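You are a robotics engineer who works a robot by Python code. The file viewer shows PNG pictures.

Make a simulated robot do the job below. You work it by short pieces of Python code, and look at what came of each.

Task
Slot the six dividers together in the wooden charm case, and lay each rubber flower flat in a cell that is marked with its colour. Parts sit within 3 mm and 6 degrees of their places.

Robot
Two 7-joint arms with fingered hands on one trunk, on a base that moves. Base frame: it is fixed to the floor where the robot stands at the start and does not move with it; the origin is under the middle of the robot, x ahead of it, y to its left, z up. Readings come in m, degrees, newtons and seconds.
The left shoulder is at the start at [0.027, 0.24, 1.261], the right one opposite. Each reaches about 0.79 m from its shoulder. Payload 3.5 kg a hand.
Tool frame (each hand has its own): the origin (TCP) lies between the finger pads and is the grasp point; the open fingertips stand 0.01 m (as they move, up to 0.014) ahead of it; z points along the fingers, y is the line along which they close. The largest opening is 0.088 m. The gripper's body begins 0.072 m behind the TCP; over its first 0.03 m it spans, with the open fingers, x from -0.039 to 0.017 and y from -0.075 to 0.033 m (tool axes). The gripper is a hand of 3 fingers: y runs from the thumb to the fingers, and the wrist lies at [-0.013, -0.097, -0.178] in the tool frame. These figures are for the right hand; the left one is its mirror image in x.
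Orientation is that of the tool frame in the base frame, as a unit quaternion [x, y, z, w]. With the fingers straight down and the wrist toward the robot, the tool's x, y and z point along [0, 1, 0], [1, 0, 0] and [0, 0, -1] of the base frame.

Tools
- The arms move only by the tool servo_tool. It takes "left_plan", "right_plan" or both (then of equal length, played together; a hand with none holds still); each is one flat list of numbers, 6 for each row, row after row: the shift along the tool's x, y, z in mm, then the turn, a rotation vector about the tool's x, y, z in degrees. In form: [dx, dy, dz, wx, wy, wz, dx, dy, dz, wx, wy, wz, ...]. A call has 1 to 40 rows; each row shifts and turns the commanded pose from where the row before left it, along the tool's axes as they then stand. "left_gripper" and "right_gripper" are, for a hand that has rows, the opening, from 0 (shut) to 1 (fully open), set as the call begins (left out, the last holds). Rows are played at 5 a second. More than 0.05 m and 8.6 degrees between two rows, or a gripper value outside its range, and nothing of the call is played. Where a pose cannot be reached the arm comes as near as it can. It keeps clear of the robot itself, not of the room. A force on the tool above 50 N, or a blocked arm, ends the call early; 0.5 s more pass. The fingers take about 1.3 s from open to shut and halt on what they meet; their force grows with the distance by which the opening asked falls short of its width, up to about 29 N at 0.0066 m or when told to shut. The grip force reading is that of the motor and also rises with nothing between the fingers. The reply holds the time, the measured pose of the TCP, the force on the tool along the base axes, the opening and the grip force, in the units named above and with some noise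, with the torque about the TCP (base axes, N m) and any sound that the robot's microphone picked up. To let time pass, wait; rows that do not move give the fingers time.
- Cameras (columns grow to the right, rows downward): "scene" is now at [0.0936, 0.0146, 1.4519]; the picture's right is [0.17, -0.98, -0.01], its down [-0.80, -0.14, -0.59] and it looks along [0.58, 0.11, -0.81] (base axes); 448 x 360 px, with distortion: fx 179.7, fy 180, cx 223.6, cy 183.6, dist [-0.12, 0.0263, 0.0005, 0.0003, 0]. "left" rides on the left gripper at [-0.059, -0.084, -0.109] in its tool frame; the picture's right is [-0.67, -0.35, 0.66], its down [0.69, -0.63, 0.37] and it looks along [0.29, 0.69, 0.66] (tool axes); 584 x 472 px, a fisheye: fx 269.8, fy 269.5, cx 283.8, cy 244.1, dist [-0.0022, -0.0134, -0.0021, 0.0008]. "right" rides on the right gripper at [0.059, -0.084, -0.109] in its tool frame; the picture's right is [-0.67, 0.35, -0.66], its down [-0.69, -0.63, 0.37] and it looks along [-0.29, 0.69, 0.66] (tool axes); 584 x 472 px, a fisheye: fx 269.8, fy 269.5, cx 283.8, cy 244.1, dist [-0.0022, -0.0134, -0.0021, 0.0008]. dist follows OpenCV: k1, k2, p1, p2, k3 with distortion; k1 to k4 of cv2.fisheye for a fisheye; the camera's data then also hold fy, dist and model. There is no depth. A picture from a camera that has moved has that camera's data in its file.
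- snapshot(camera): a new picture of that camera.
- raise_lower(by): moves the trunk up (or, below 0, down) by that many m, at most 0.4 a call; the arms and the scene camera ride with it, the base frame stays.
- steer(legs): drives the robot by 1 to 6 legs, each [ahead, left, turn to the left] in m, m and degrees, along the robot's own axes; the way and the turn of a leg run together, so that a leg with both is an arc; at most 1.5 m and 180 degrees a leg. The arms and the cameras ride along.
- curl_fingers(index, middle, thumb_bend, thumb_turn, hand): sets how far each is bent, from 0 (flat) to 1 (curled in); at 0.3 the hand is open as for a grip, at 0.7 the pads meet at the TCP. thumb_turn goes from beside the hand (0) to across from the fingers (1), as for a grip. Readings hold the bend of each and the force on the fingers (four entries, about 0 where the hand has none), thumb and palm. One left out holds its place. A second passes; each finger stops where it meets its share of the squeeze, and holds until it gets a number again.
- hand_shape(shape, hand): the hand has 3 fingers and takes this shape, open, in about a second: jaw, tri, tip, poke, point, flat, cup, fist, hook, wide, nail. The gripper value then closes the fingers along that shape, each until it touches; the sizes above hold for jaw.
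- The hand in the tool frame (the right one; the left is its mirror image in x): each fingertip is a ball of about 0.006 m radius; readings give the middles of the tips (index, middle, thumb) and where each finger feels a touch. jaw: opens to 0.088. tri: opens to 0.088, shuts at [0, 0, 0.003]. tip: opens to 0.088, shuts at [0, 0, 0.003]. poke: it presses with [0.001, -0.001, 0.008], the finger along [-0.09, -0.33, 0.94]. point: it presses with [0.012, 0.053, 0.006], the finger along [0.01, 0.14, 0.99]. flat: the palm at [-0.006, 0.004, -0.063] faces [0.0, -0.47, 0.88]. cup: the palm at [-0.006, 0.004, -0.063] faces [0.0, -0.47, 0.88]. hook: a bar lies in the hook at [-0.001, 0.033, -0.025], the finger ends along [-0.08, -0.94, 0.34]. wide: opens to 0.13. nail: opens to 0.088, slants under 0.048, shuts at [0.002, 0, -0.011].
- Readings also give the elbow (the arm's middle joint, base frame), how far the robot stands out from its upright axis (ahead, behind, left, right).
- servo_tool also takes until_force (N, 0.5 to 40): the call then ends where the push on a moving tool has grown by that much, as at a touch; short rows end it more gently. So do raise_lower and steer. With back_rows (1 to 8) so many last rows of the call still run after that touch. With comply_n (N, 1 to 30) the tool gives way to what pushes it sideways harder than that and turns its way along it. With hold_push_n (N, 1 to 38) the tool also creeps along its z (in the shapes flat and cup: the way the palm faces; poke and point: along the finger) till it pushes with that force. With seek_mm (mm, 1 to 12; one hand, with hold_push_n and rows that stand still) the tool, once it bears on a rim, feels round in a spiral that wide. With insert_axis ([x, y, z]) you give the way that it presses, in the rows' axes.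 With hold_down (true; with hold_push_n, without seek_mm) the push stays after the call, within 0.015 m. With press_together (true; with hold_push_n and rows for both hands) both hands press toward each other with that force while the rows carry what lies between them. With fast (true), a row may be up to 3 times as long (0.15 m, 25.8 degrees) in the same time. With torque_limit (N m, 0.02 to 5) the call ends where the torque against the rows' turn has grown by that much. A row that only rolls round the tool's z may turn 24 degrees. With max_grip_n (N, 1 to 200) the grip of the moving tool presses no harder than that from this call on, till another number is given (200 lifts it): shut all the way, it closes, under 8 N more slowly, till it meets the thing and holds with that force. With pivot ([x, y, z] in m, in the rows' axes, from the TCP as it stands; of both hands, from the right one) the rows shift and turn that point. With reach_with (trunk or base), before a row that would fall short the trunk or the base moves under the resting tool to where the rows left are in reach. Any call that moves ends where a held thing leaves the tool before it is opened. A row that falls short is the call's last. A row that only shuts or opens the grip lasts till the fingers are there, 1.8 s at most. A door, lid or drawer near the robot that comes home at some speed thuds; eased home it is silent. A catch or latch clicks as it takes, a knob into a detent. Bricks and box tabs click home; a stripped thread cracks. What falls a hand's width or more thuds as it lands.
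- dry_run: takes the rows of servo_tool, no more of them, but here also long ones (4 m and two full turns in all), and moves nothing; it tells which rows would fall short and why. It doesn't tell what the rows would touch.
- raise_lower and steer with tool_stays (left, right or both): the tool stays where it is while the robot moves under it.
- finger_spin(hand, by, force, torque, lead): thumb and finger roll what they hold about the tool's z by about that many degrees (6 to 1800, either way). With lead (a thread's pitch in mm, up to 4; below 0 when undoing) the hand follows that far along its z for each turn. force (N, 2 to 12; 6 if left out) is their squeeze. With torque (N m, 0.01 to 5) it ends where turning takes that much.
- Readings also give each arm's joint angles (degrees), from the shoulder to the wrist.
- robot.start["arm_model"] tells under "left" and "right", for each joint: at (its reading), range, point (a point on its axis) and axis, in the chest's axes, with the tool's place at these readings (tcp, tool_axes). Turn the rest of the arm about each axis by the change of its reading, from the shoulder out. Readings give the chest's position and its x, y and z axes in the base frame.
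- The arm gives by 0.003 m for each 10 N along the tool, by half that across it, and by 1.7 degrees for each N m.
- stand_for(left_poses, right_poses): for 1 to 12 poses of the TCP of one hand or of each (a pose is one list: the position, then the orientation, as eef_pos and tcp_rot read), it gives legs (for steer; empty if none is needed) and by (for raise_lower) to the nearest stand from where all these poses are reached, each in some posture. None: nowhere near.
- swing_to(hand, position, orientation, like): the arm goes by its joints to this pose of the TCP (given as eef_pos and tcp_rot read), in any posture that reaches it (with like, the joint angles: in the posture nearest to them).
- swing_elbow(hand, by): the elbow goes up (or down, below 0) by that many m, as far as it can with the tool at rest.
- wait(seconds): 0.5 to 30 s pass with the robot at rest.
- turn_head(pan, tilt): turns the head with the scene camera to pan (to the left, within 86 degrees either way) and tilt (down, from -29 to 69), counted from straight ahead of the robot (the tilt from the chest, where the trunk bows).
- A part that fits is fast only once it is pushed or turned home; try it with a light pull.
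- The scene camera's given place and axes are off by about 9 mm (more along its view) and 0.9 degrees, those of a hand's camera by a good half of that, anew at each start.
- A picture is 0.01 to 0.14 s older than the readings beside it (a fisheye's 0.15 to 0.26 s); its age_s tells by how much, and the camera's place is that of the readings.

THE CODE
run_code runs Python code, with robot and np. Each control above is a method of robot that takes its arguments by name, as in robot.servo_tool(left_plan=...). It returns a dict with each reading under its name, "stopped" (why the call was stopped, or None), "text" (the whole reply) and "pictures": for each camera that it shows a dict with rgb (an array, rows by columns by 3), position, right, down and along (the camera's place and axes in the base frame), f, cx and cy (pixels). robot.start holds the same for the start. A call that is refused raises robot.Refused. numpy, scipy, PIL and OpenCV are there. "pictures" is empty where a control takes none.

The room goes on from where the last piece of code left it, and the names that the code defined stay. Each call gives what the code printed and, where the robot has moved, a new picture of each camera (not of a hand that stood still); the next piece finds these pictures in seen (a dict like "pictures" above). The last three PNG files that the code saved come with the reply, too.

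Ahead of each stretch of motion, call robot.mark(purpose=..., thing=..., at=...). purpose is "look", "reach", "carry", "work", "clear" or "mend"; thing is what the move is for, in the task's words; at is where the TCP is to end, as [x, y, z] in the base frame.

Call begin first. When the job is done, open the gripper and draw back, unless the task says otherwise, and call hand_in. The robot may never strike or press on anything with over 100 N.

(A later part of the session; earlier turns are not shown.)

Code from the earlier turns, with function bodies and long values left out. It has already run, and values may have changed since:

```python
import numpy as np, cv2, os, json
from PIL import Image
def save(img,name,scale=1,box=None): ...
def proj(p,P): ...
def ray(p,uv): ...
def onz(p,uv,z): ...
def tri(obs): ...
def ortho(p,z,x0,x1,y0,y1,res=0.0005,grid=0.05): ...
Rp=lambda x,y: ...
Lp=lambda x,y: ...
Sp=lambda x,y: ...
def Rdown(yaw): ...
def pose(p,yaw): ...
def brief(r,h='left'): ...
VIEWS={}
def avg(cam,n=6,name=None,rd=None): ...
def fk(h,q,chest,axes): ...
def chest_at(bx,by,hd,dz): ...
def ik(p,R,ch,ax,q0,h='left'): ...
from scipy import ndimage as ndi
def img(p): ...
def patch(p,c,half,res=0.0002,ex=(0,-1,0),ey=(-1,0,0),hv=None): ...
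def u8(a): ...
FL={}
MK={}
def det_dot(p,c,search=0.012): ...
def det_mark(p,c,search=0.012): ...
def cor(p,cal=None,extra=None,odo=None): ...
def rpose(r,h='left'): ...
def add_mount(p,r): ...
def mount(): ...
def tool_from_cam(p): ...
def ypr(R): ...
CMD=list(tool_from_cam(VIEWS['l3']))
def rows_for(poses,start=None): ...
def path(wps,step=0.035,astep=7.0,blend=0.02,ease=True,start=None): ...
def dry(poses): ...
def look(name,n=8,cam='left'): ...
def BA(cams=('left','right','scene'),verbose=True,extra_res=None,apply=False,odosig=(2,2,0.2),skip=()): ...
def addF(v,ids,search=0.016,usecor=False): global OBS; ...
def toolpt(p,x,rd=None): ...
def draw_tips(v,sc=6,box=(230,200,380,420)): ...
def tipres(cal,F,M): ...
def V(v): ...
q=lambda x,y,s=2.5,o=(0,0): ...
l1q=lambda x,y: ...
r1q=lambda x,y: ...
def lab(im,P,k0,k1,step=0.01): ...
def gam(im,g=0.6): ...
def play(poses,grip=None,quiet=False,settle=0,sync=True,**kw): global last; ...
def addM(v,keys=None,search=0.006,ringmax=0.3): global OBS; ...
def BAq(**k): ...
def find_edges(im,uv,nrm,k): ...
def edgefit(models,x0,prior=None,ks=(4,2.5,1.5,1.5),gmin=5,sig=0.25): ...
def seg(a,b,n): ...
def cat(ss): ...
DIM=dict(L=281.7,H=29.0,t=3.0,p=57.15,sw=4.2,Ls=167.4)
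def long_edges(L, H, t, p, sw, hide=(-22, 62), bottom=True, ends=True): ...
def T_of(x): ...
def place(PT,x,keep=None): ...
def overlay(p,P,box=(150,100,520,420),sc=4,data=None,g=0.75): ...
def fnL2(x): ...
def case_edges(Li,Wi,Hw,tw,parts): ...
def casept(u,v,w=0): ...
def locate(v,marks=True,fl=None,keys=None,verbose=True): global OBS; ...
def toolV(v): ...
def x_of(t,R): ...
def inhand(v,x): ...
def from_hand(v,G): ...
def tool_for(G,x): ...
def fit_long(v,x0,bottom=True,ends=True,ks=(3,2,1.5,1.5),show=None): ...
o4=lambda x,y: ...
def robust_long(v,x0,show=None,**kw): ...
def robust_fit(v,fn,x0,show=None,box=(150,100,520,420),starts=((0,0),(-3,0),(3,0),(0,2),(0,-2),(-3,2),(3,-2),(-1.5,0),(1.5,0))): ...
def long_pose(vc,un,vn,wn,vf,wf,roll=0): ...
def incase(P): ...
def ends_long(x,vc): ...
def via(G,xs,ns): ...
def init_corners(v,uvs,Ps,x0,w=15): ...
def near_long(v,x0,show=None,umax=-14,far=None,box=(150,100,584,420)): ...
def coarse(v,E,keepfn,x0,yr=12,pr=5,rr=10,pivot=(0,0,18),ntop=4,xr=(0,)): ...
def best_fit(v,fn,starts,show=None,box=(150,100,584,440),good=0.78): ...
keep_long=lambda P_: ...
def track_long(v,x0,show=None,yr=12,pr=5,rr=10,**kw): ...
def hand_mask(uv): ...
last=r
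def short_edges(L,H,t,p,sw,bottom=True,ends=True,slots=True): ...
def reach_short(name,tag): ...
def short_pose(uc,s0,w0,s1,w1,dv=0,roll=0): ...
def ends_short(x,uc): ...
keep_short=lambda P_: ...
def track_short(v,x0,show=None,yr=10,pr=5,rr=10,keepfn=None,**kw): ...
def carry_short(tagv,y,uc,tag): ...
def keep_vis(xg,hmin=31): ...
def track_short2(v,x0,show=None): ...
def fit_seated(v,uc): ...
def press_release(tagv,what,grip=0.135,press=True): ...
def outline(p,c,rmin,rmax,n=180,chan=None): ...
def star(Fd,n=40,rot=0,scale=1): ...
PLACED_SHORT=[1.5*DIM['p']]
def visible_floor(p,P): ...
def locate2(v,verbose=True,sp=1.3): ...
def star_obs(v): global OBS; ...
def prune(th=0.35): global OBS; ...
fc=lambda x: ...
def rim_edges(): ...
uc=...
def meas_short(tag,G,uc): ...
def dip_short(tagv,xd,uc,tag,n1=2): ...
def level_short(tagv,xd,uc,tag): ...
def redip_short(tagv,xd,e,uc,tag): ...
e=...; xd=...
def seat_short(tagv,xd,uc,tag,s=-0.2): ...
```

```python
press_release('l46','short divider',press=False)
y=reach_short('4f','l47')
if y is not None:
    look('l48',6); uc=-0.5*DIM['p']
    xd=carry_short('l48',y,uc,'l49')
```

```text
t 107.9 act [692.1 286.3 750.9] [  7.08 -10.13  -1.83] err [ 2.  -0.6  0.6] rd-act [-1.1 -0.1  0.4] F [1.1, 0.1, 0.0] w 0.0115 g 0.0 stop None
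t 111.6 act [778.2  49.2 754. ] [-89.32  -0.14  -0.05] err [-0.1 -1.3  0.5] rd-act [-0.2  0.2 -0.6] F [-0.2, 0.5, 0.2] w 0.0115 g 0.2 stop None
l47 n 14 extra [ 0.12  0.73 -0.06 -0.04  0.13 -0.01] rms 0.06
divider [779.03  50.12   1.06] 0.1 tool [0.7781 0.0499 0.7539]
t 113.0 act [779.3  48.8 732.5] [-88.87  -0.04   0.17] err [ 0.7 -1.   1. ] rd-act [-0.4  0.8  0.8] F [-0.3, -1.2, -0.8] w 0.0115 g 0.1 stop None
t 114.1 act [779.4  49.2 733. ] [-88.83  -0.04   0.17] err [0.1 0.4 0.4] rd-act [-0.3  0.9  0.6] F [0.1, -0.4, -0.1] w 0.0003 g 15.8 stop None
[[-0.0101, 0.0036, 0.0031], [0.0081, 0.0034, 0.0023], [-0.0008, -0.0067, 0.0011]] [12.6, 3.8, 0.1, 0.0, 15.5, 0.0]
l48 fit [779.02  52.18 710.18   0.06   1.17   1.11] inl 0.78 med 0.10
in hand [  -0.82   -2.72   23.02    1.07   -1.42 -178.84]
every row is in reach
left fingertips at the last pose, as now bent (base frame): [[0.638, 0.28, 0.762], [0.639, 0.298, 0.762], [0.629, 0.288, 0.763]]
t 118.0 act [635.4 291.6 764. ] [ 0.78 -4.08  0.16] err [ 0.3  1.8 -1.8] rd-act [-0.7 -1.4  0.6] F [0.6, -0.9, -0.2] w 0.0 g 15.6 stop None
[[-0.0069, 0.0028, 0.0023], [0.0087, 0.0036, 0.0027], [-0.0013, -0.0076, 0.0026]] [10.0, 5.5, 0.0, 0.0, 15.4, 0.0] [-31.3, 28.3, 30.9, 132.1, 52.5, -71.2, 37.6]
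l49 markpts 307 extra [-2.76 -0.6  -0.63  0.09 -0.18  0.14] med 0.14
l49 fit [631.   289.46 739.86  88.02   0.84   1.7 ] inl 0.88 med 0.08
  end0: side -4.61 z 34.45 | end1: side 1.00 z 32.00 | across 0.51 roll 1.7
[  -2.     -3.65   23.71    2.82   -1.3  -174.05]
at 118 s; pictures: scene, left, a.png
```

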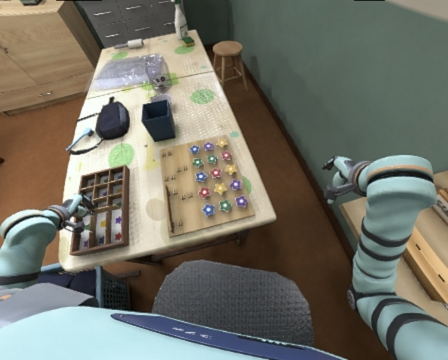

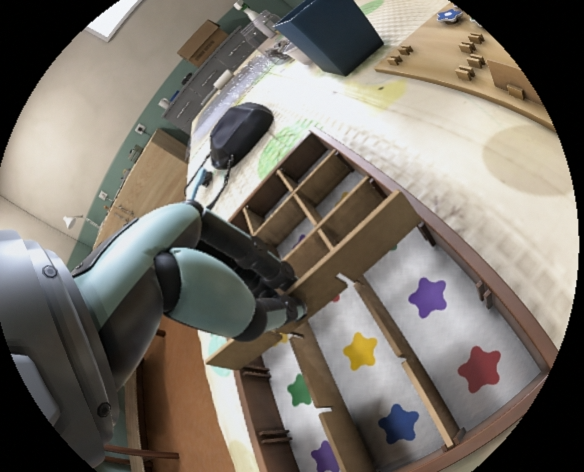

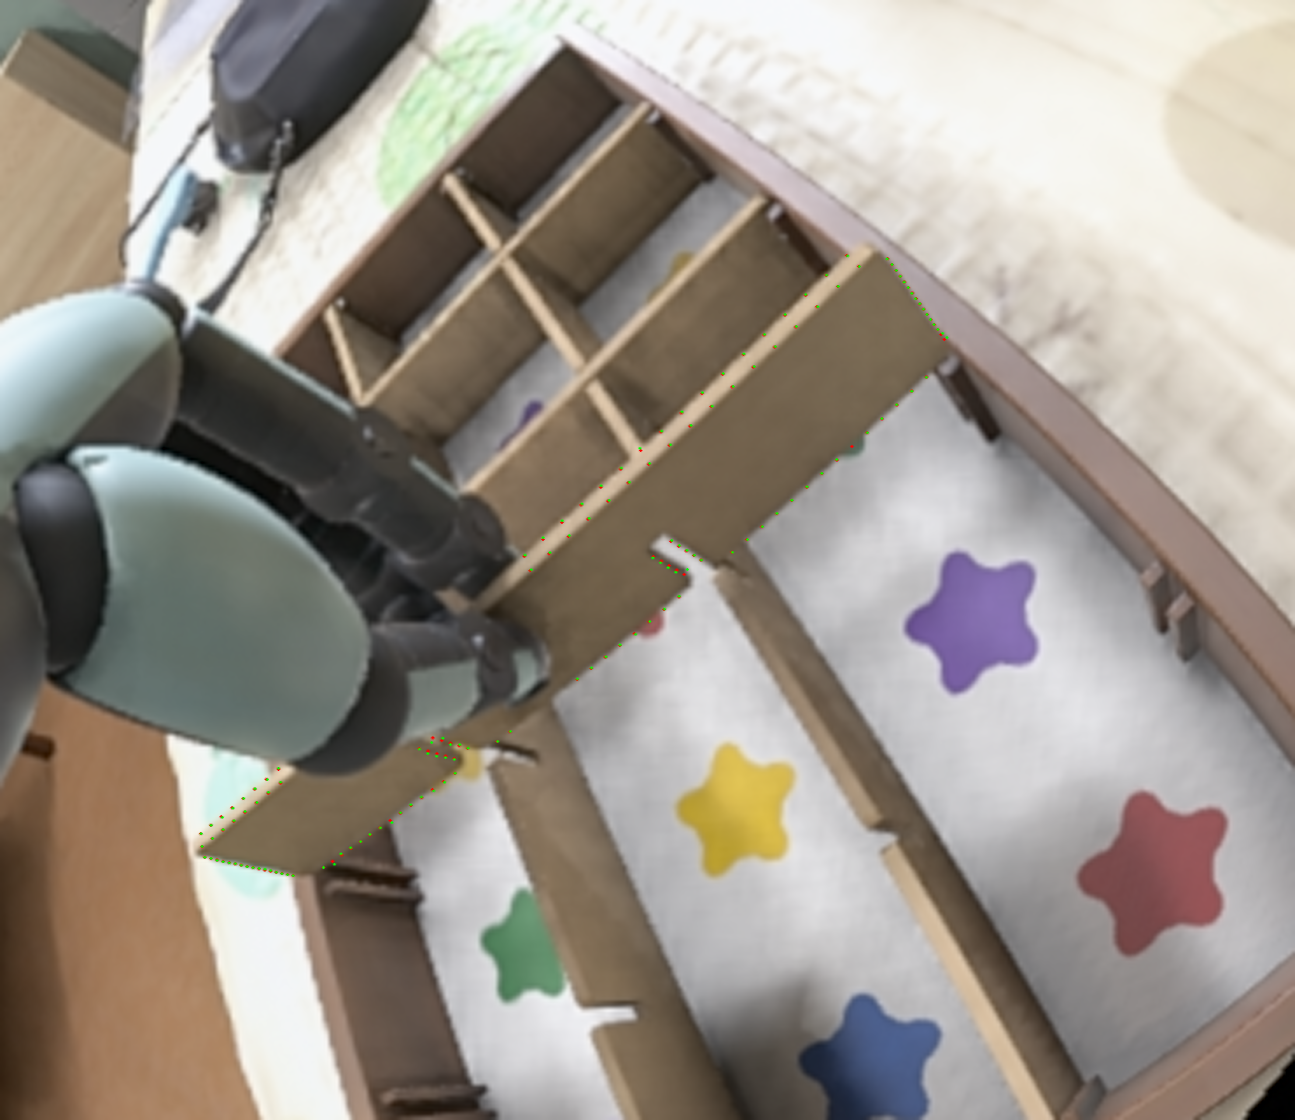

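```python
def ok0(e,uc): return e[0,2]<26.3 and abs(e[0,0]-uc)<1.6 and abs(e[1,0]-uc)<5
def ok1(e,uc): return e[:,2].max()<26 and np.abs(e[:,0]-uc).max()<1.7
xd,e=dip_short('l49',xd,uc,'l50')
if ok0(e,uc):
    xd,e=level_short('l50',xd,uc,'l51')
    if ok1(e,uc): seat_short('l51',xd,uc,'l52')
```

```text
t 119.8 act [636.2 288.1 757.5] [ 2.55 -5.82  3.89] err [ 2.3 -1.4 -0.5] rd-act [-0.9  0.2  0. ] F [-0.3, -0.2, -0.2] w 0.0 g 16.0 stop None
l50 markpts 275 extra [-1.95  0.58  0.    0.2  -0.1   0.26] med 0.16
l50 fit [632.67 289.07 734.3   90.16  -3.72  -0.06] inl 0.84 med 0.11
l50 fit [632.68 289.07 734.29  90.16  -3.73  -0.06] inl 0.84 med 0.11
  end0: side 0.20 z 22.20 | end1: side -0.45 z 33.12 | across 0.12 roll -0.1
  in hand [  -1.98   -3.82   23.22    3.     -0.63 -174.34]
t 121.9 act [636.6 288.3 754.2] [ 2.32 -5.57 -0.15] err [ 2.4 -2.5  1.8] rd-act [-0.6  0.5  0.1] F [0.0, 1.4, -0.3] w 0.0 g 14.9 stop None
l51 markpts 283 extra [-1.75  1.06 -0.92  0.23 -0.02  0.24] med 0.13
l51 fit [632.9  288.61 729.77  90.32  -0.72   2.36] inl 0.90 med 0.10
l51 fit [632.92 288.61 729.73  90.36  -0.77   2.41] inl 0.88 med 0.10
  end0: side 0.74 z 21.98 | end1: side -0.50 z 24.22 | across -0.34 roll 2.4
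  in hand [  -1.53   -4.12   23.54    2.24    0.47 -172.  ]
t 124.2 act [634.3 288.6 729.4] [ 2.43 -7.79 -0.85] err [ 1.  -2.3  2.9] rd-act [1.5 1.2 1.2] F [1.4, 0.7, 2.1] w 0.0 g 16.2 stop stopped in row 8 (left hand): the force on the tool changed by as much as was asked; the commanded pose now lies on the row's line, as far along as the tool got
    ["stopped in row 8 (left hand): the force on the tool changed by as much as was asked; the commanded pose now lies on the row's line, as far along as the tool got"]
[11.4, 6.3, 0.1, 0.0, 16.5, 0.0] [0.03, -0.01, 0.01]
l52 markpts 187 extra [-1.07  2.14 -0.1   0.19 -0.11  0.17] med 0.15
bottom by grip [[-29.    0.5  -0.8]]
at 124 s; pictures: scene, left, a.png
```

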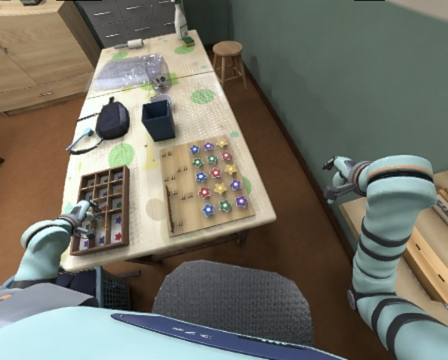

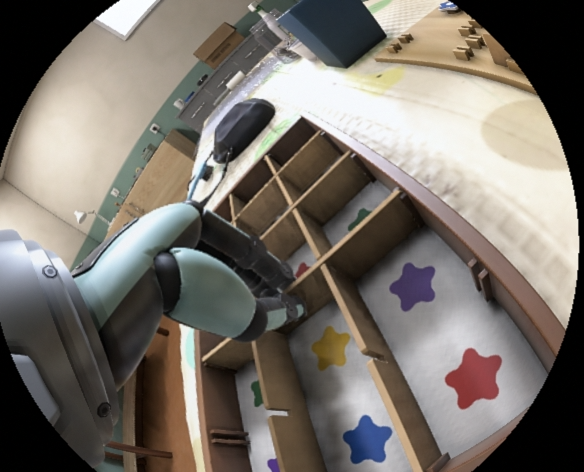

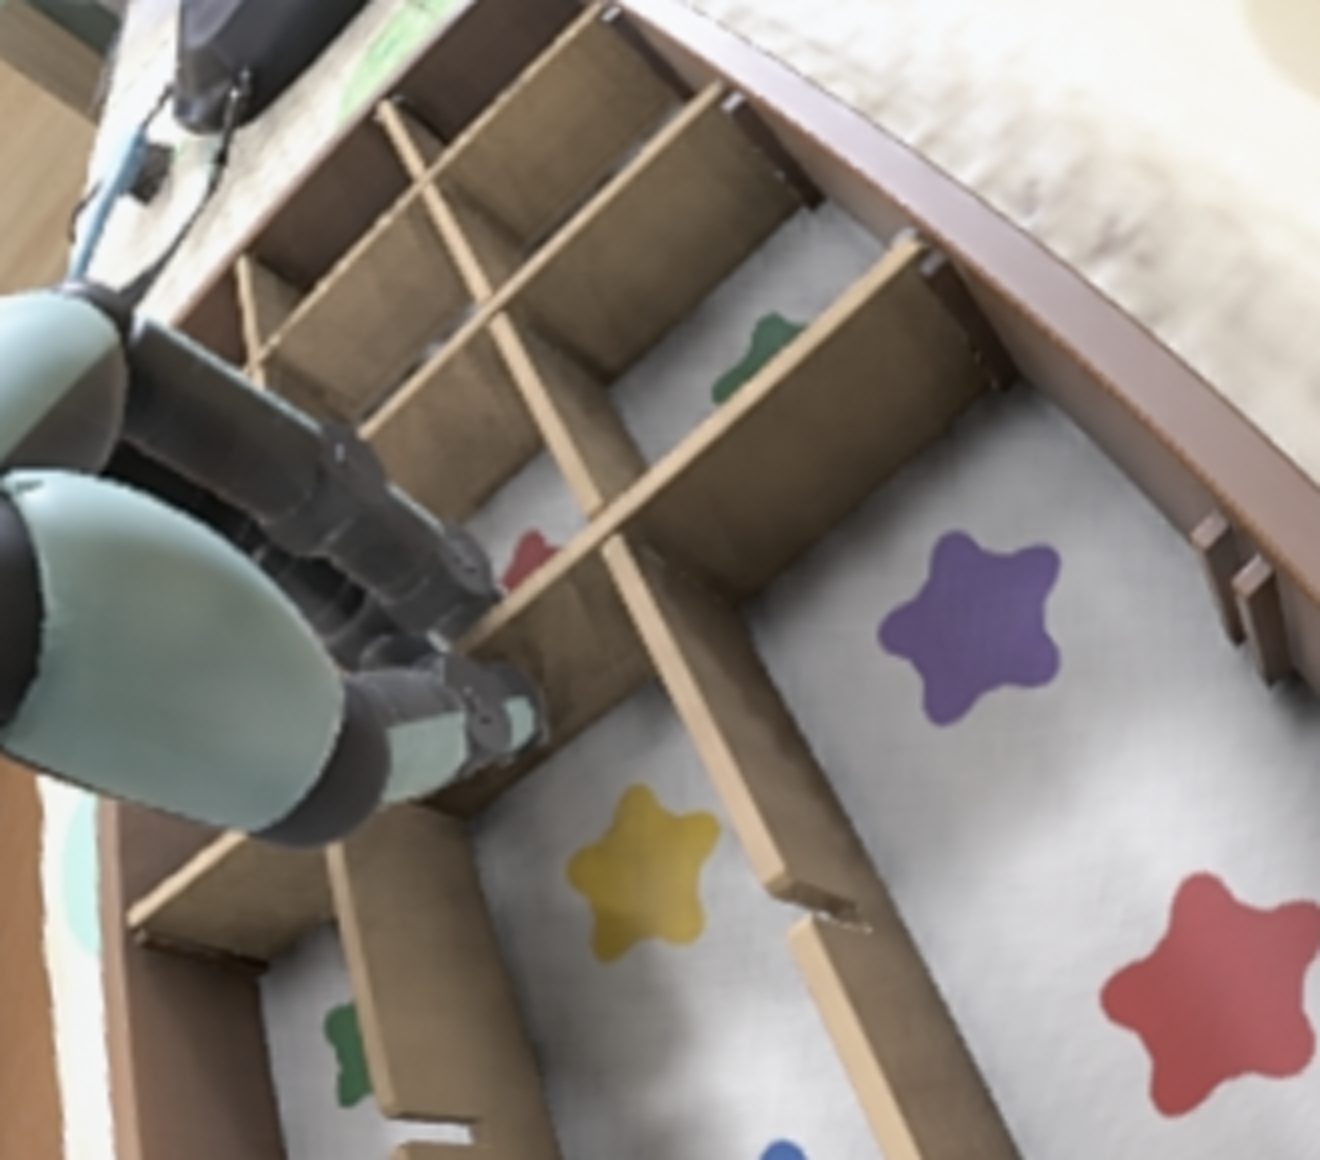

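```python
def dry(poses):
    t=robot.dry_run(left_plan=rows_for(poses))['text']
    if not t.startswith('every row is in reach'): raise RuntimeError(t)
press_release('l52','short divider',press=False)
y=reach_short('4n','l53')
if y is not None:
    look('l54',6); uc=-1.5*DIM['p']
    xd=carry_short('l54',y,uc,'l55')
```

```text
t 126.3 act [632.2 289.  752.2] [ 2.44 -7.89 -0.78] err [-1.  -2.3  0.5] rd-act [ 2.1 -0.6  0.5] F [0.1, 1.5, -0.2] w 0.0124 g 0.1 stop None
t 129.9 act [603.4  48.3 753. ] [-89.44   0.09   0.2 ] err [ 2.   0.7 -0.5] rd-act [-0.5 -0.6  0.1] F [0.9, -0.1, -0.6] w 0.0124 g 0.0 stop None
l53 n 6 extra [-1.51 -0.5   0.13 -0.02  0.05 -0.  ] rms 0.07
divider [602.04  47.01   0.96] 0.09 tool [0.6018 0.0478 0.7531]
t 131.2 act [600.1  45.4 732.1] [-88.95  -0.03   0.05] err [-1.5 -1.3  0.6] rd-act [-0.3 -0.2 -0.2] F [0.2, 0.0, 0.0] w 0.0124 g 0.0 stop None
t 132.5 act [600.4  45.8 732.1] [-88.91   0.01   0.1 ] err [0.3 0.4 0.1] rd-act [-0.3 -0.2 -0.1] F [0.6, -0.1, -0.9] w 0.0004 g 15.5 stop None
[[-0.0071, 0.0045, 0.0028], [0.0093, 0.0053, 0.0031], [-0.001, -0.005, 0.0018]] [10.3, 4.8, 0.1, 0.0, 15.2, 0.1]
l54 fit [601.38  48.26 706.49   1.06   0.43   6.69] inl 0.62 med 0.07
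l54 fit [601.44  47.07 709.14   1.5   -0.12   5.6 ] inl 0.82 med 0.08
in hand [   2.41   -0.99   23.     -0.29    0.08 -174.34]
t 136.3 act [578.3 285.4 767.6] [ 0.94 -3.84 -0.03] err [ 2.2 -1.3  1.8] rd-act [ 0.1  0.1 -0.5] F [-0.1, 0.6, 0.2] w 0.0003 g 15.8 stop None
[[-0.0057, 0.005, 0.0034], [0.0093, 0.0053, 0.0031], [-0.0017, -0.0039, 0.0025]] [9.3, 4.9, 0.0, 0.0, 14.2, 0.0] [-43.3, 25.4, 29.1, 139.2, 48.6, -63.5, 37.5]
l55 markpts 217 extra [-2.35  1.96 -0.95  0.19 -0.1   0.04] med 0.16
l55 fit [576.25 290.04 744.49  90.89   0.99   2.8 ] inl 0.81 med 0.11
  end0: side 2.14 z 39.31 | end1: side -0.65 z 36.42 | across 1.03 roll 2.8
[   2.23   -1.34   22.44    0.01   -1.15 -173.26]
at 136 s; pictures: scene, left, a.png
```

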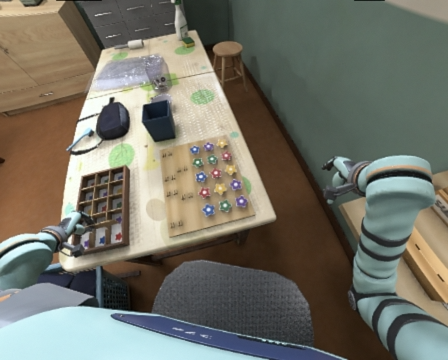

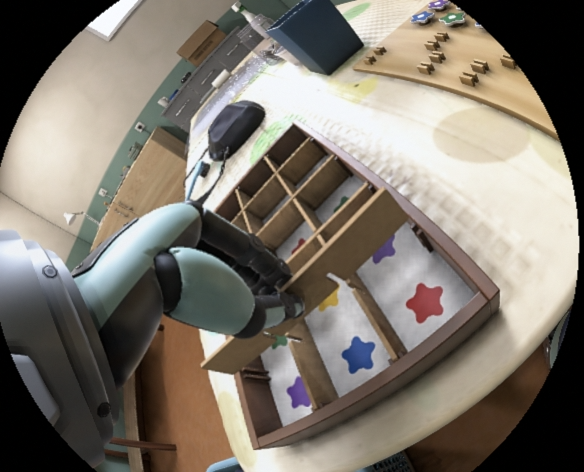

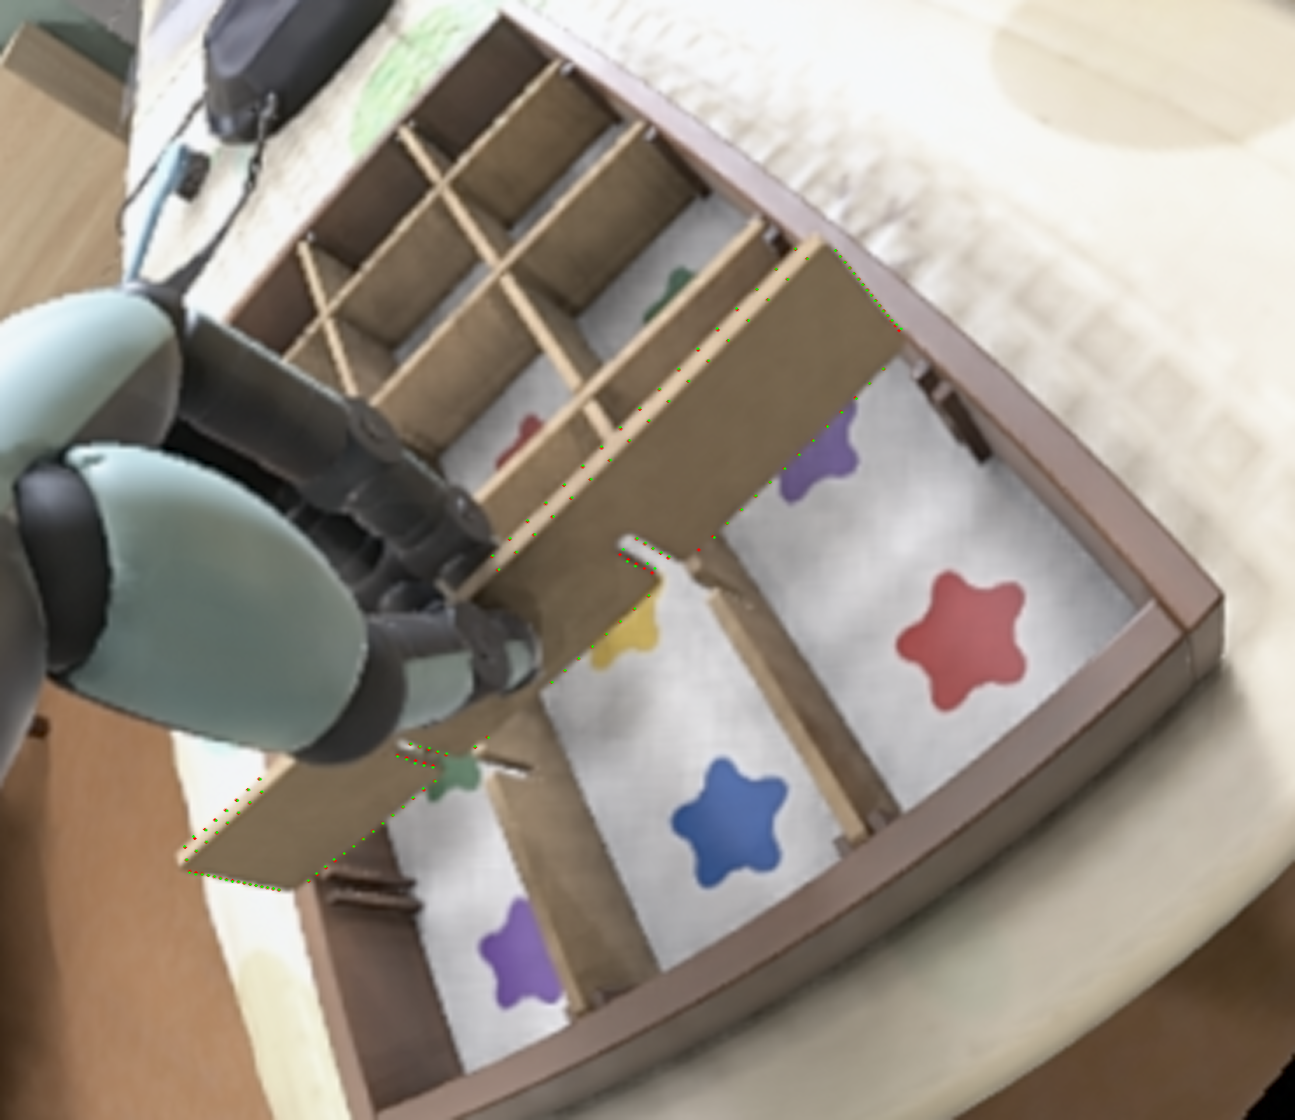

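```python
G=inhand('l55',xd); CMD[:]=toolV('l55')
dry(via(G,[short_pose(uc,-1.8,31.5,1.2,34,0.5),short_pose(uc,3.2,24,-2.0,33,0.4),short_pose(uc,0,22,0,22.5,0),short_pose(uc,0,-4,0,-4,0)],[2,2,2,3]))
xd,e=dip_short('l55',xd,uc,'l56'); print(last['left_joint angles'])
if ok0(e,uc):
    xd,e=level_short('l56',xd,uc,'l57')
    if ok1(e,uc): seat_short('l57',xd,uc,'l58')
```

```text
t 138.2 act [576.3 281.9 754.9] [-0.5  -6.67  3.82] err [ 2.1 -3.5 -1.2] rd-act [0.1 0.8 0.2] F [-0.3, 0.0, -1.2] w 0.0001 g 15.7 stop None
l56 markpts 176 extra [-1.89  2.96 -1.68  0.16 -0.43  0.56] med 0.24
l56 fit [575.52 289.31 731.67  90.28  -1.21  -0.23] inl 0.77 med 0.11
l56 fit [575.51 289.3  731.69  90.26  -1.19  -0.25] inl 0.77 med 0.10
  end0: side 0.47 z 23.32 | end1: side -0.46 z 26.80 | across 0.29 roll -0.2
  in hand [   1.68   -1.71   22.59   -0.07   -2.78 -173.14]
[-42.8, 20.5, 25.7, 139.1, 39.7, -59.9, 32.7]
t 140.3 act [576.5 284.3 752.2] [-0.68 -6.71  2.66] err [ 1.9 -1.8  0.8] rd-act [ 0.1  1.  -1.6] F [-0.2, -0.2, 0.2] w 0.0001 g 16.7 stop None
l57 markpts 176 extra [-2.31  1.4  -1.05  0.23 -0.13  0.01] med 0.26
l57 fit [575.49 289.56 729.15  90.17  -1.17  -1.14] inl 0.84 med 0.10
l57 fit [575.5  289.56 729.14  90.2   -1.19  -1.13] inl 0.81 med 0.10
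  end0: side 0.37 z 20.76 | end1: side -0.38 z 24.25 | across 0.55 roll -1.1
  in hand [   2.29   -1.57   22.56   -0.75   -1.6  -174.25]
t 142.6 act [577.4 283.8 729.7] [-0.65 -5.57  1.62] err [ 2.8 -2.3  4.6] rd-act [-0.3  0.1 -0.1] F [-0.3, -0.9, 0.9] w 0.0001 g 15.5 stop stopped in row 8 (left hand): the force on the tool changed by as much as was asked; the commanded pose now lies on the row's line, as far along as the tool got
    ["stopped in row 8 (left hand): the force on the tool changed by as much as was asked; the commanded pose now lies on the row's line, as far along as the tool got"]
[9.1, 6.1, 0.0, 0.1, 15.3, 0.0] [0.01, 0.02, -0.04]
l58 markpts 96 extra [-1.71  1.5  -1.51  0.12 -0.06  0.22] med 0.26
bottom by grip [[-85.3  -0.2  -0.7]]
at 143 s; pictures: scene, left, a.png
```

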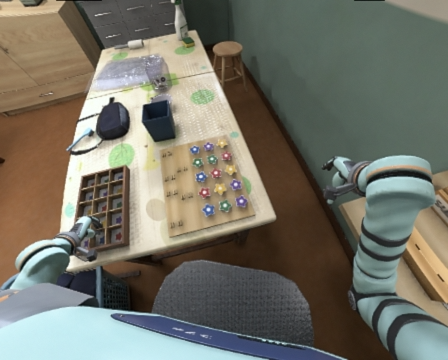

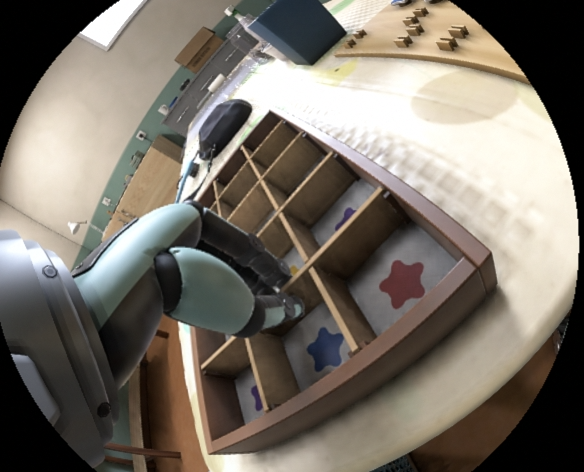

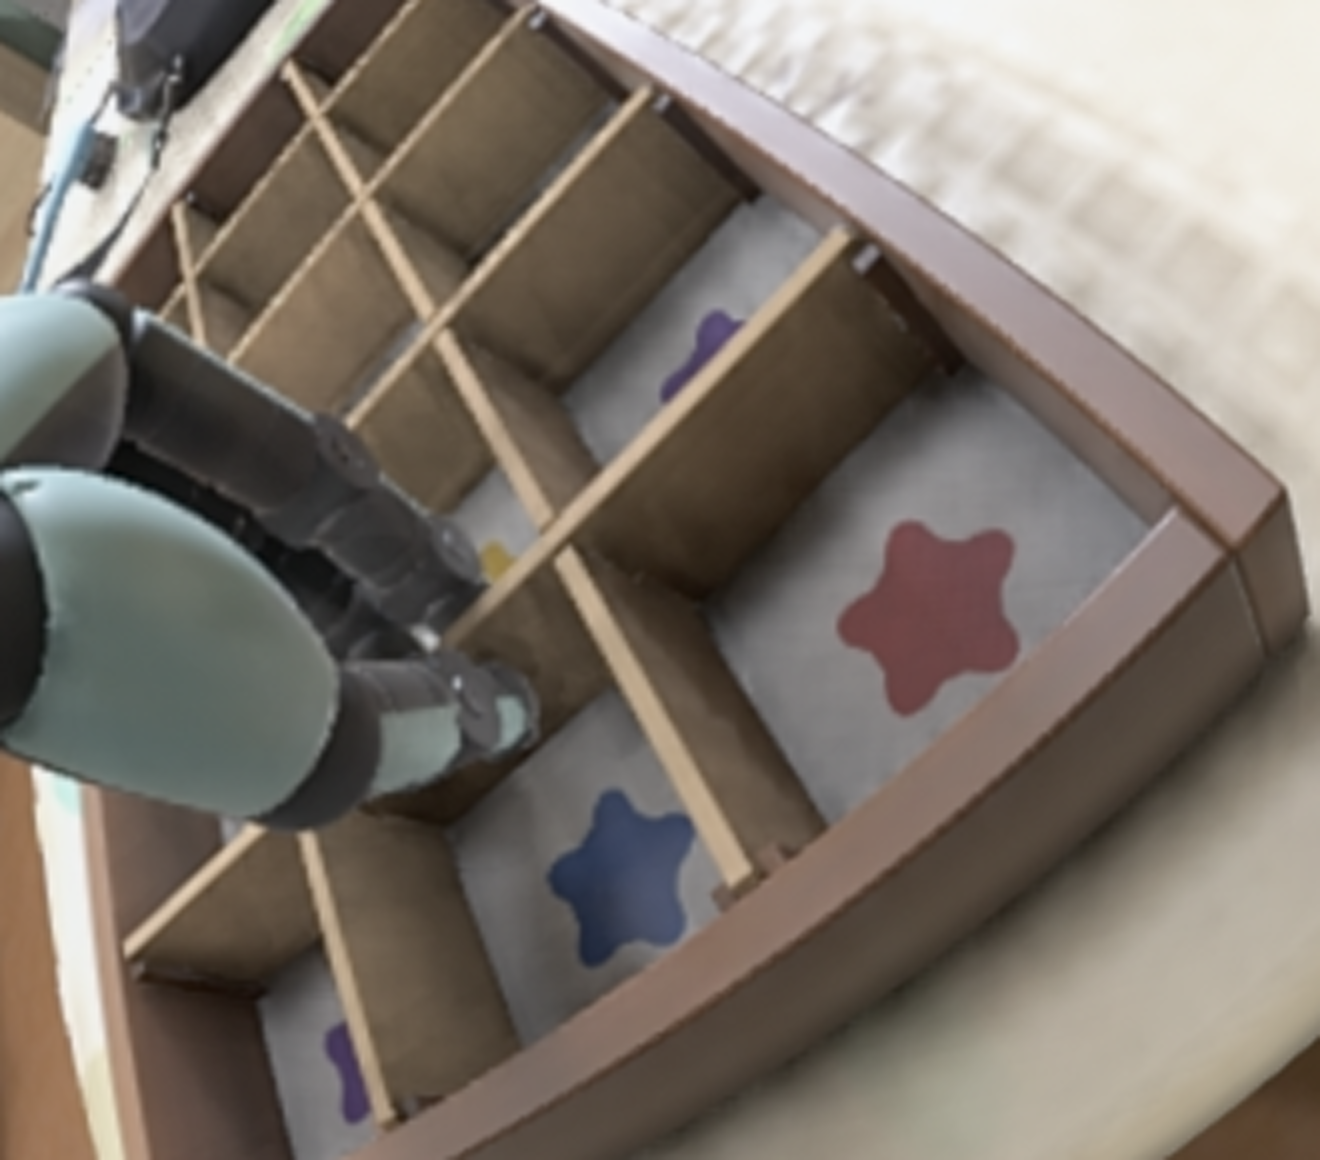

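```python
# white rim outline of flowers seen from nearly above
def rim_outline(p,c):
    th,_,pr,rs=outline(p,c,0.009,0.026)
    w=pr.min(2); g=ndi.gaussian_filter1d(w,5,axis=1,order=1)
    return th,rs[g.argmax(1)],rs[g.argmin(1)]
for v,k in (('l3',(0,0)),('l3',(1,0)),('l2',(0,0)),('l3',(0,1))):
    th,ri,ro=rim_outline(V(v),FL[k]); 
    for r_ in (ri,ro):
        F=np.fft.rfft(r_*1e3)/180; print(v,k,round(F[0].real,2),[(n,round(float(2*abs(F[n])),2),round(float(-np.degrees(np.angle(F[n]))/n),1)) for n in (1,5,10,15)],round(r_.min()*1e3,1),round(r_.max()*1e3,1))
ims=[lab(*patch(V('l3'),FL[k],0.028,0.0001,ex=(1,0,0),ey=(0,-1,0)),0,1,0.005) for k in ((0,0),(1,0))]
Image.fromarray(np.concatenate(ims,1)).save('a.png')
save(gam(img(VIEWS['l1']),0.6),'b.png',12,(375,40,480,100))
save(gam(img(VIEWS['l48']),0.6),'c.png',6,(170,0,460,200))
```

```text
l3 (0, 0) 17.34 [(1, 0.22, -152.0), (5, 3.42, 6.0), (10, 0.46, 5.9), (15, 0.21, -5.8)] 14.3 21.3
l3 (0, 0) 18.94 [(1, 0.16, -125.7), (5, 3.63, 5.9), (10, 0.35, 6.0), (15, 0.18, -6.2)] 15.6 23.0
l3 (1, 0) 17.2 [(1, 0.63, -159.5), (5, 3.45, 17.2), (10, 0.51, 16.7), (15, 0.19, 5.8)] 13.8 21.5
l3 (1, 0) 19.05 [(1, 0.5, -162.5), (5, 3.6, 17.0), (10, 0.27, 17.2), (15, 0.18, 5.7)] 15.4 23.2
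l2 (0, 0) 17.3 [(1, 0.44, 164.2), (5, 3.42, 6.0), (10, 0.43, 6.0), (15, 0.22, -6.4)] 14.0 21.5
l2 (0, 0) 19.02 [(1, 0.42, 156.4), (5, 3.58, 5.9), (10, 0.28, 6.7), (15, 0.15, -6.0)] 15.6 23.2
l3 (0, 1) 17.33 [(1, 0.26, 135.4), (5, 3.43, -29.0), (10, 0.44, 6.8), (15, 0.21, 7.1)] 14.2 21.3
l3 (0, 1) 18.92 [(1, 0.29, 107.8), (5, 3.64, -29.1), (10, 0.37, 6.5), (15, 0.2, 6.8)] 15.6 23.1
at 143 s; pictures: a.png, b.png, c.png
```

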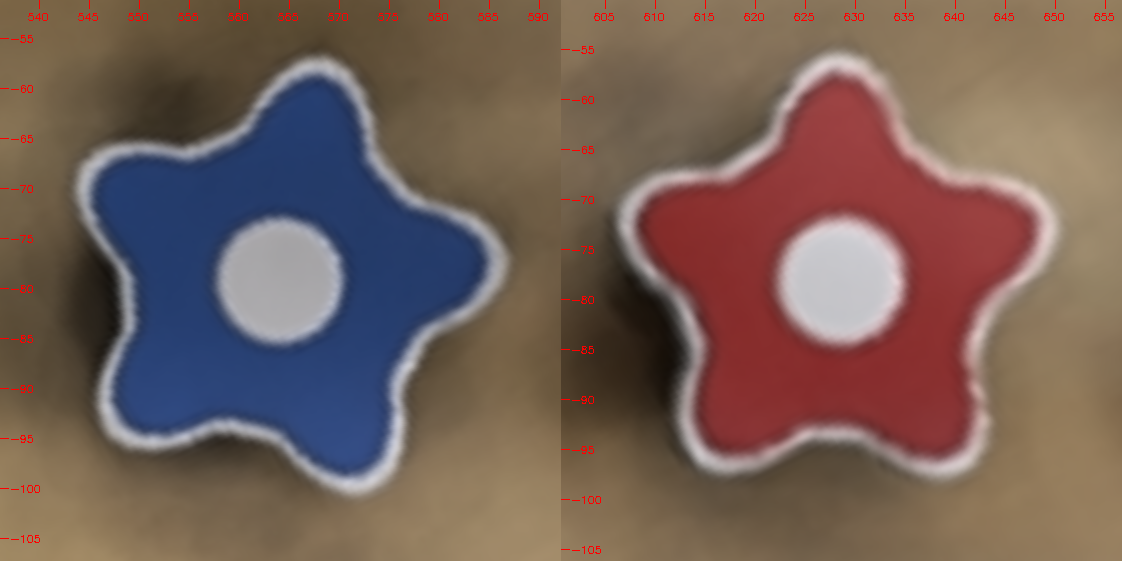

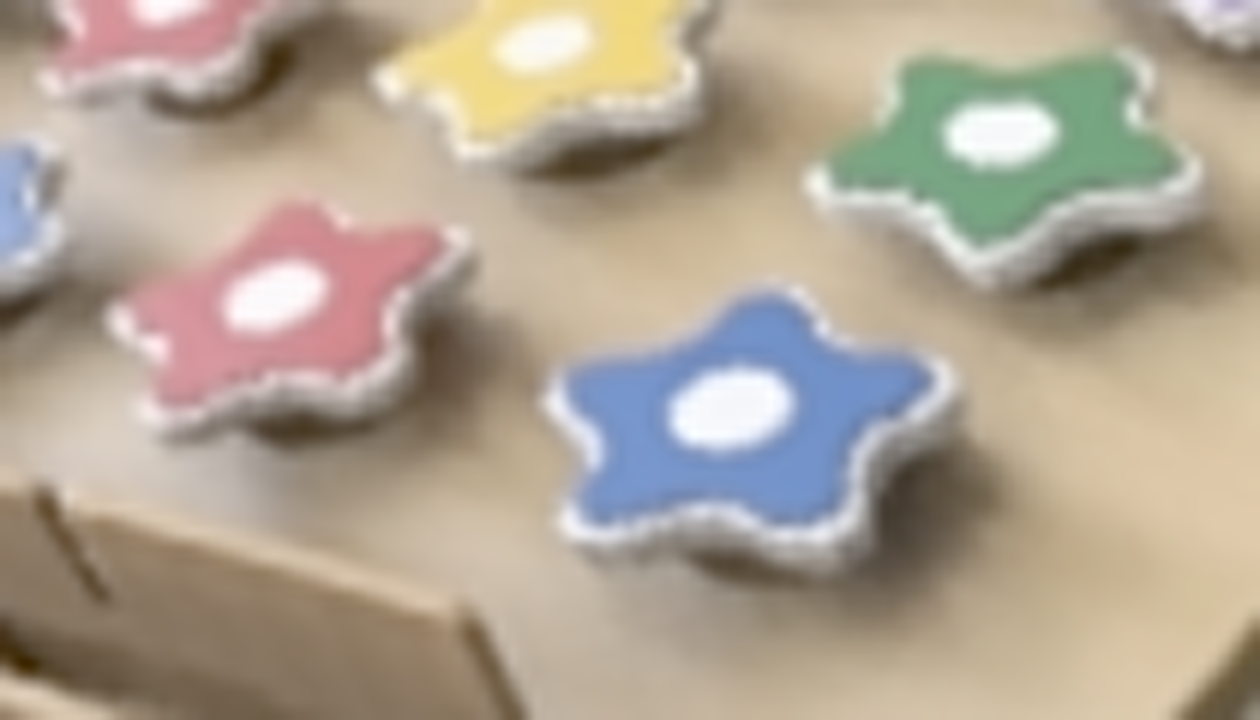

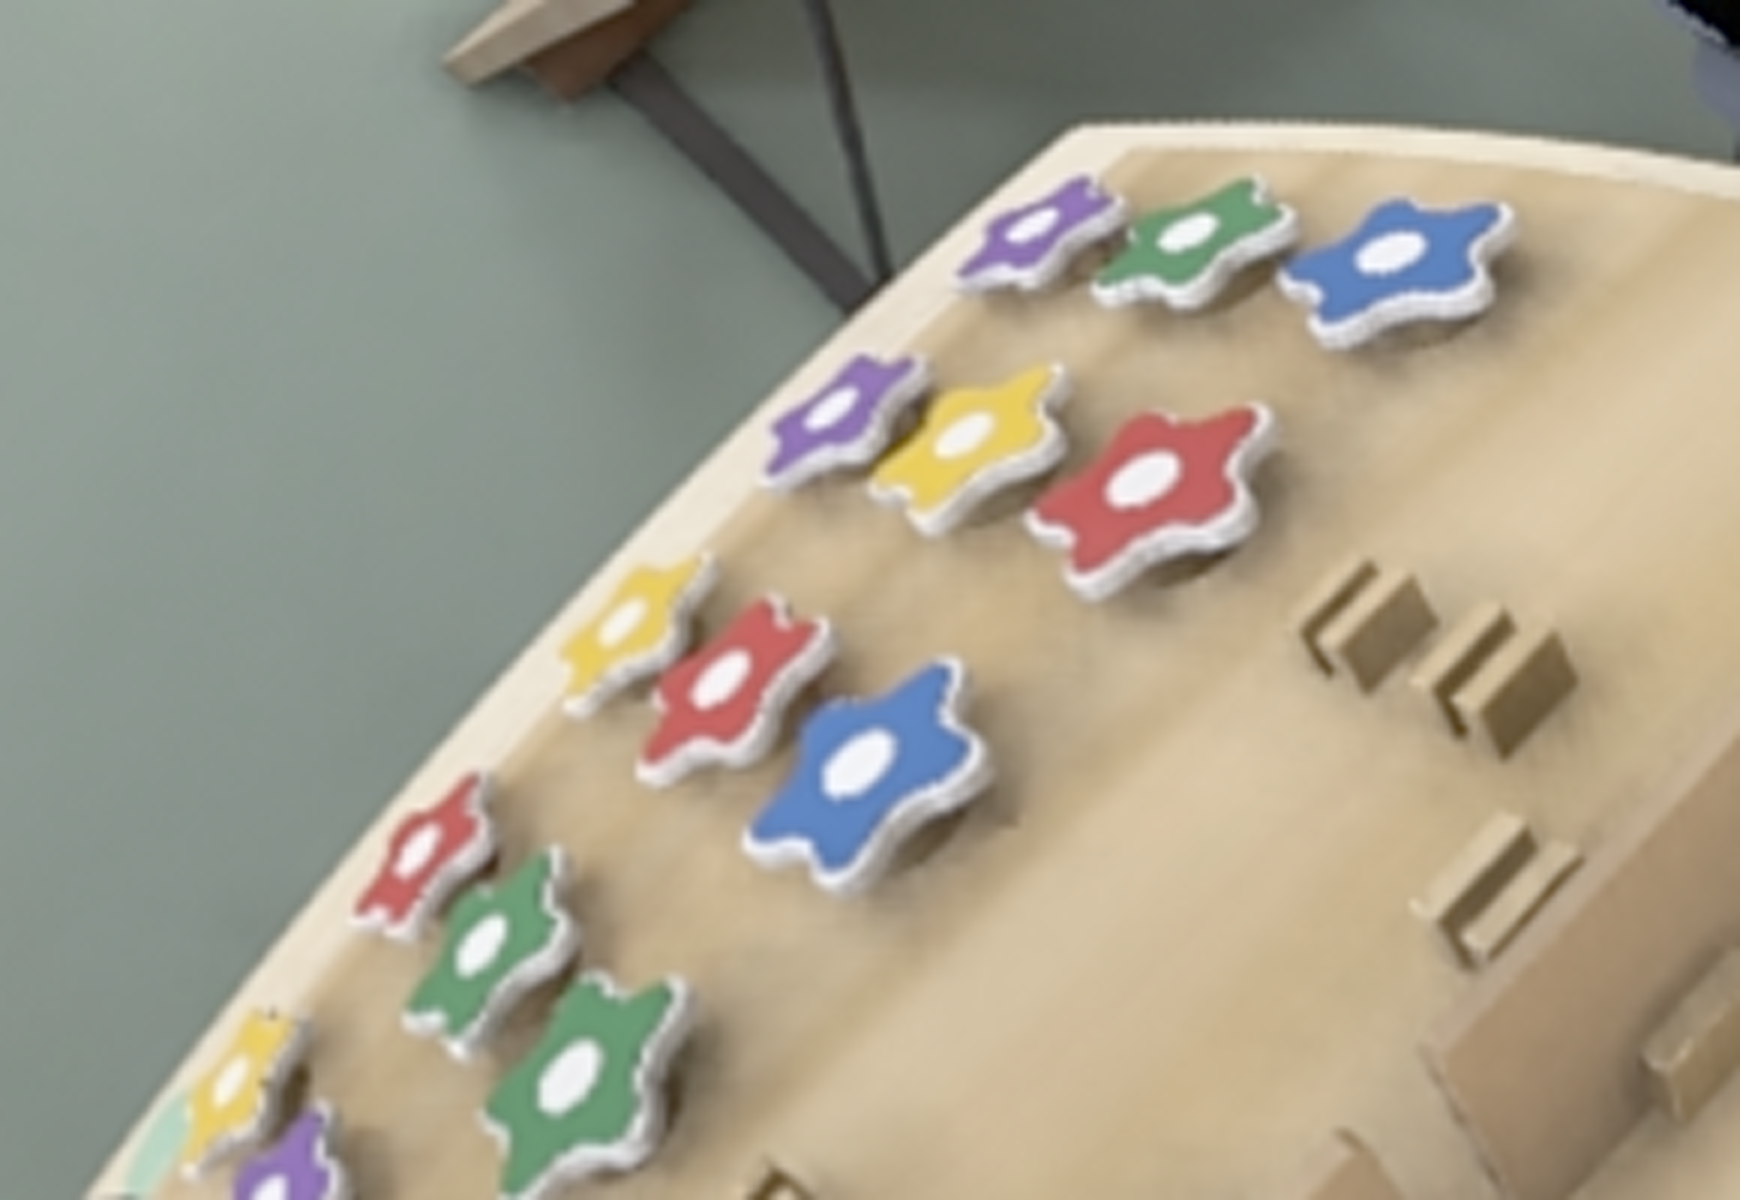

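```python
for k in ['l2','l3','l47']:
    save(img(V(k)),k+'_re.png',scale=2)
print({k:np.round(v*1e3,1).tolist() for k,v in FL.items()})
print({k:np.round(np.array(v)*1e3,1).tolist() for k,v in MK.items()})
```

```text
Traceback (most recent call last):
  File "code83", line 3, in <module>
    save(img(V(k)),k+'_re.png',scale=2)
    ~~~~^^^^^^^^^^^^^^^^^^^^^^^^^^^^^^^
  File "code1", line 13, in save
    Image.fromarray(im).save(name)
    ~~~~~~~~~~~~~~~^^^^
TypeError: Cannot handle this data type: (1, 1, 3), <f4
at 143 s; pictures: none, as the robot has not moved
```

```python
for k in ['l2','l3','l47']:
    save(gam(img(V(k)),0.8),k+'_re.png',scale=2)
print({k:np.round(v*1e3,1).tolist() for k,v in FL.items()})
print({k:np.round(np.array(v)*1e3,1).tolist() for k,v in MK.items()})
```

```text
{(0, 0): [564.1, -79.2, 721.7], (0, 1): [565.0, -134.6, 721.7], (0, 2): [566.0, -189.9, 721.7], (1, 0): [628.6, -78.1, 721.7], (1, 1): [629.6, -133.4, 721.7], (1, 2): [630.5, -188.8, 721.7], (2, 0): [693.0, -77.0, 721.7], (2, 1): [694.0, -132.3, 721.7], (2, 2): [694.9, -187.6, 721.7], (3, 0): [757.4, -76.0, 721.7], (3, 1): [758.3, -131.3, 721.7], (3, 2): [759.3, -186.4, 721.7], (4, 0): [821.6, -75.0, 721.7], (4, 1): [822.7, -130.1, 721.7], (4, 2): [823.7, -185.3, 721.7]}
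{(0, 0): [546.9, 346.4, 706.6], (0, 1): [546.8, 289.0, 706.6], (0, 2): [546.7, 231.7, 706.6], (1, 0): [604.1, 346.3, 706.6], (1, 1): [604.1, 289.0, 706.6], (1, 2): [604.0, 231.6, 706.6], (2, 0): [661.4, 346.2, 706.6], (2, 1): [661.3, 288.9, 706.6], (2, 2): [661.3, 231.6, 706.6], (3, 0): [718.7, 346.1, 706.6], (3, 1): [718.6, 288.8, 706.6], (3, 2): [718.5, 231.5, 706.6], (4, 0): [775.9, 346.1, 706.6], (4, 1): [775.9, 288.7, 706.6], (4, 2): [775.8, 231.4, 706.6]}
at 143 s; pictures: l2_re.png, l3_re.png, l47_re.png
```

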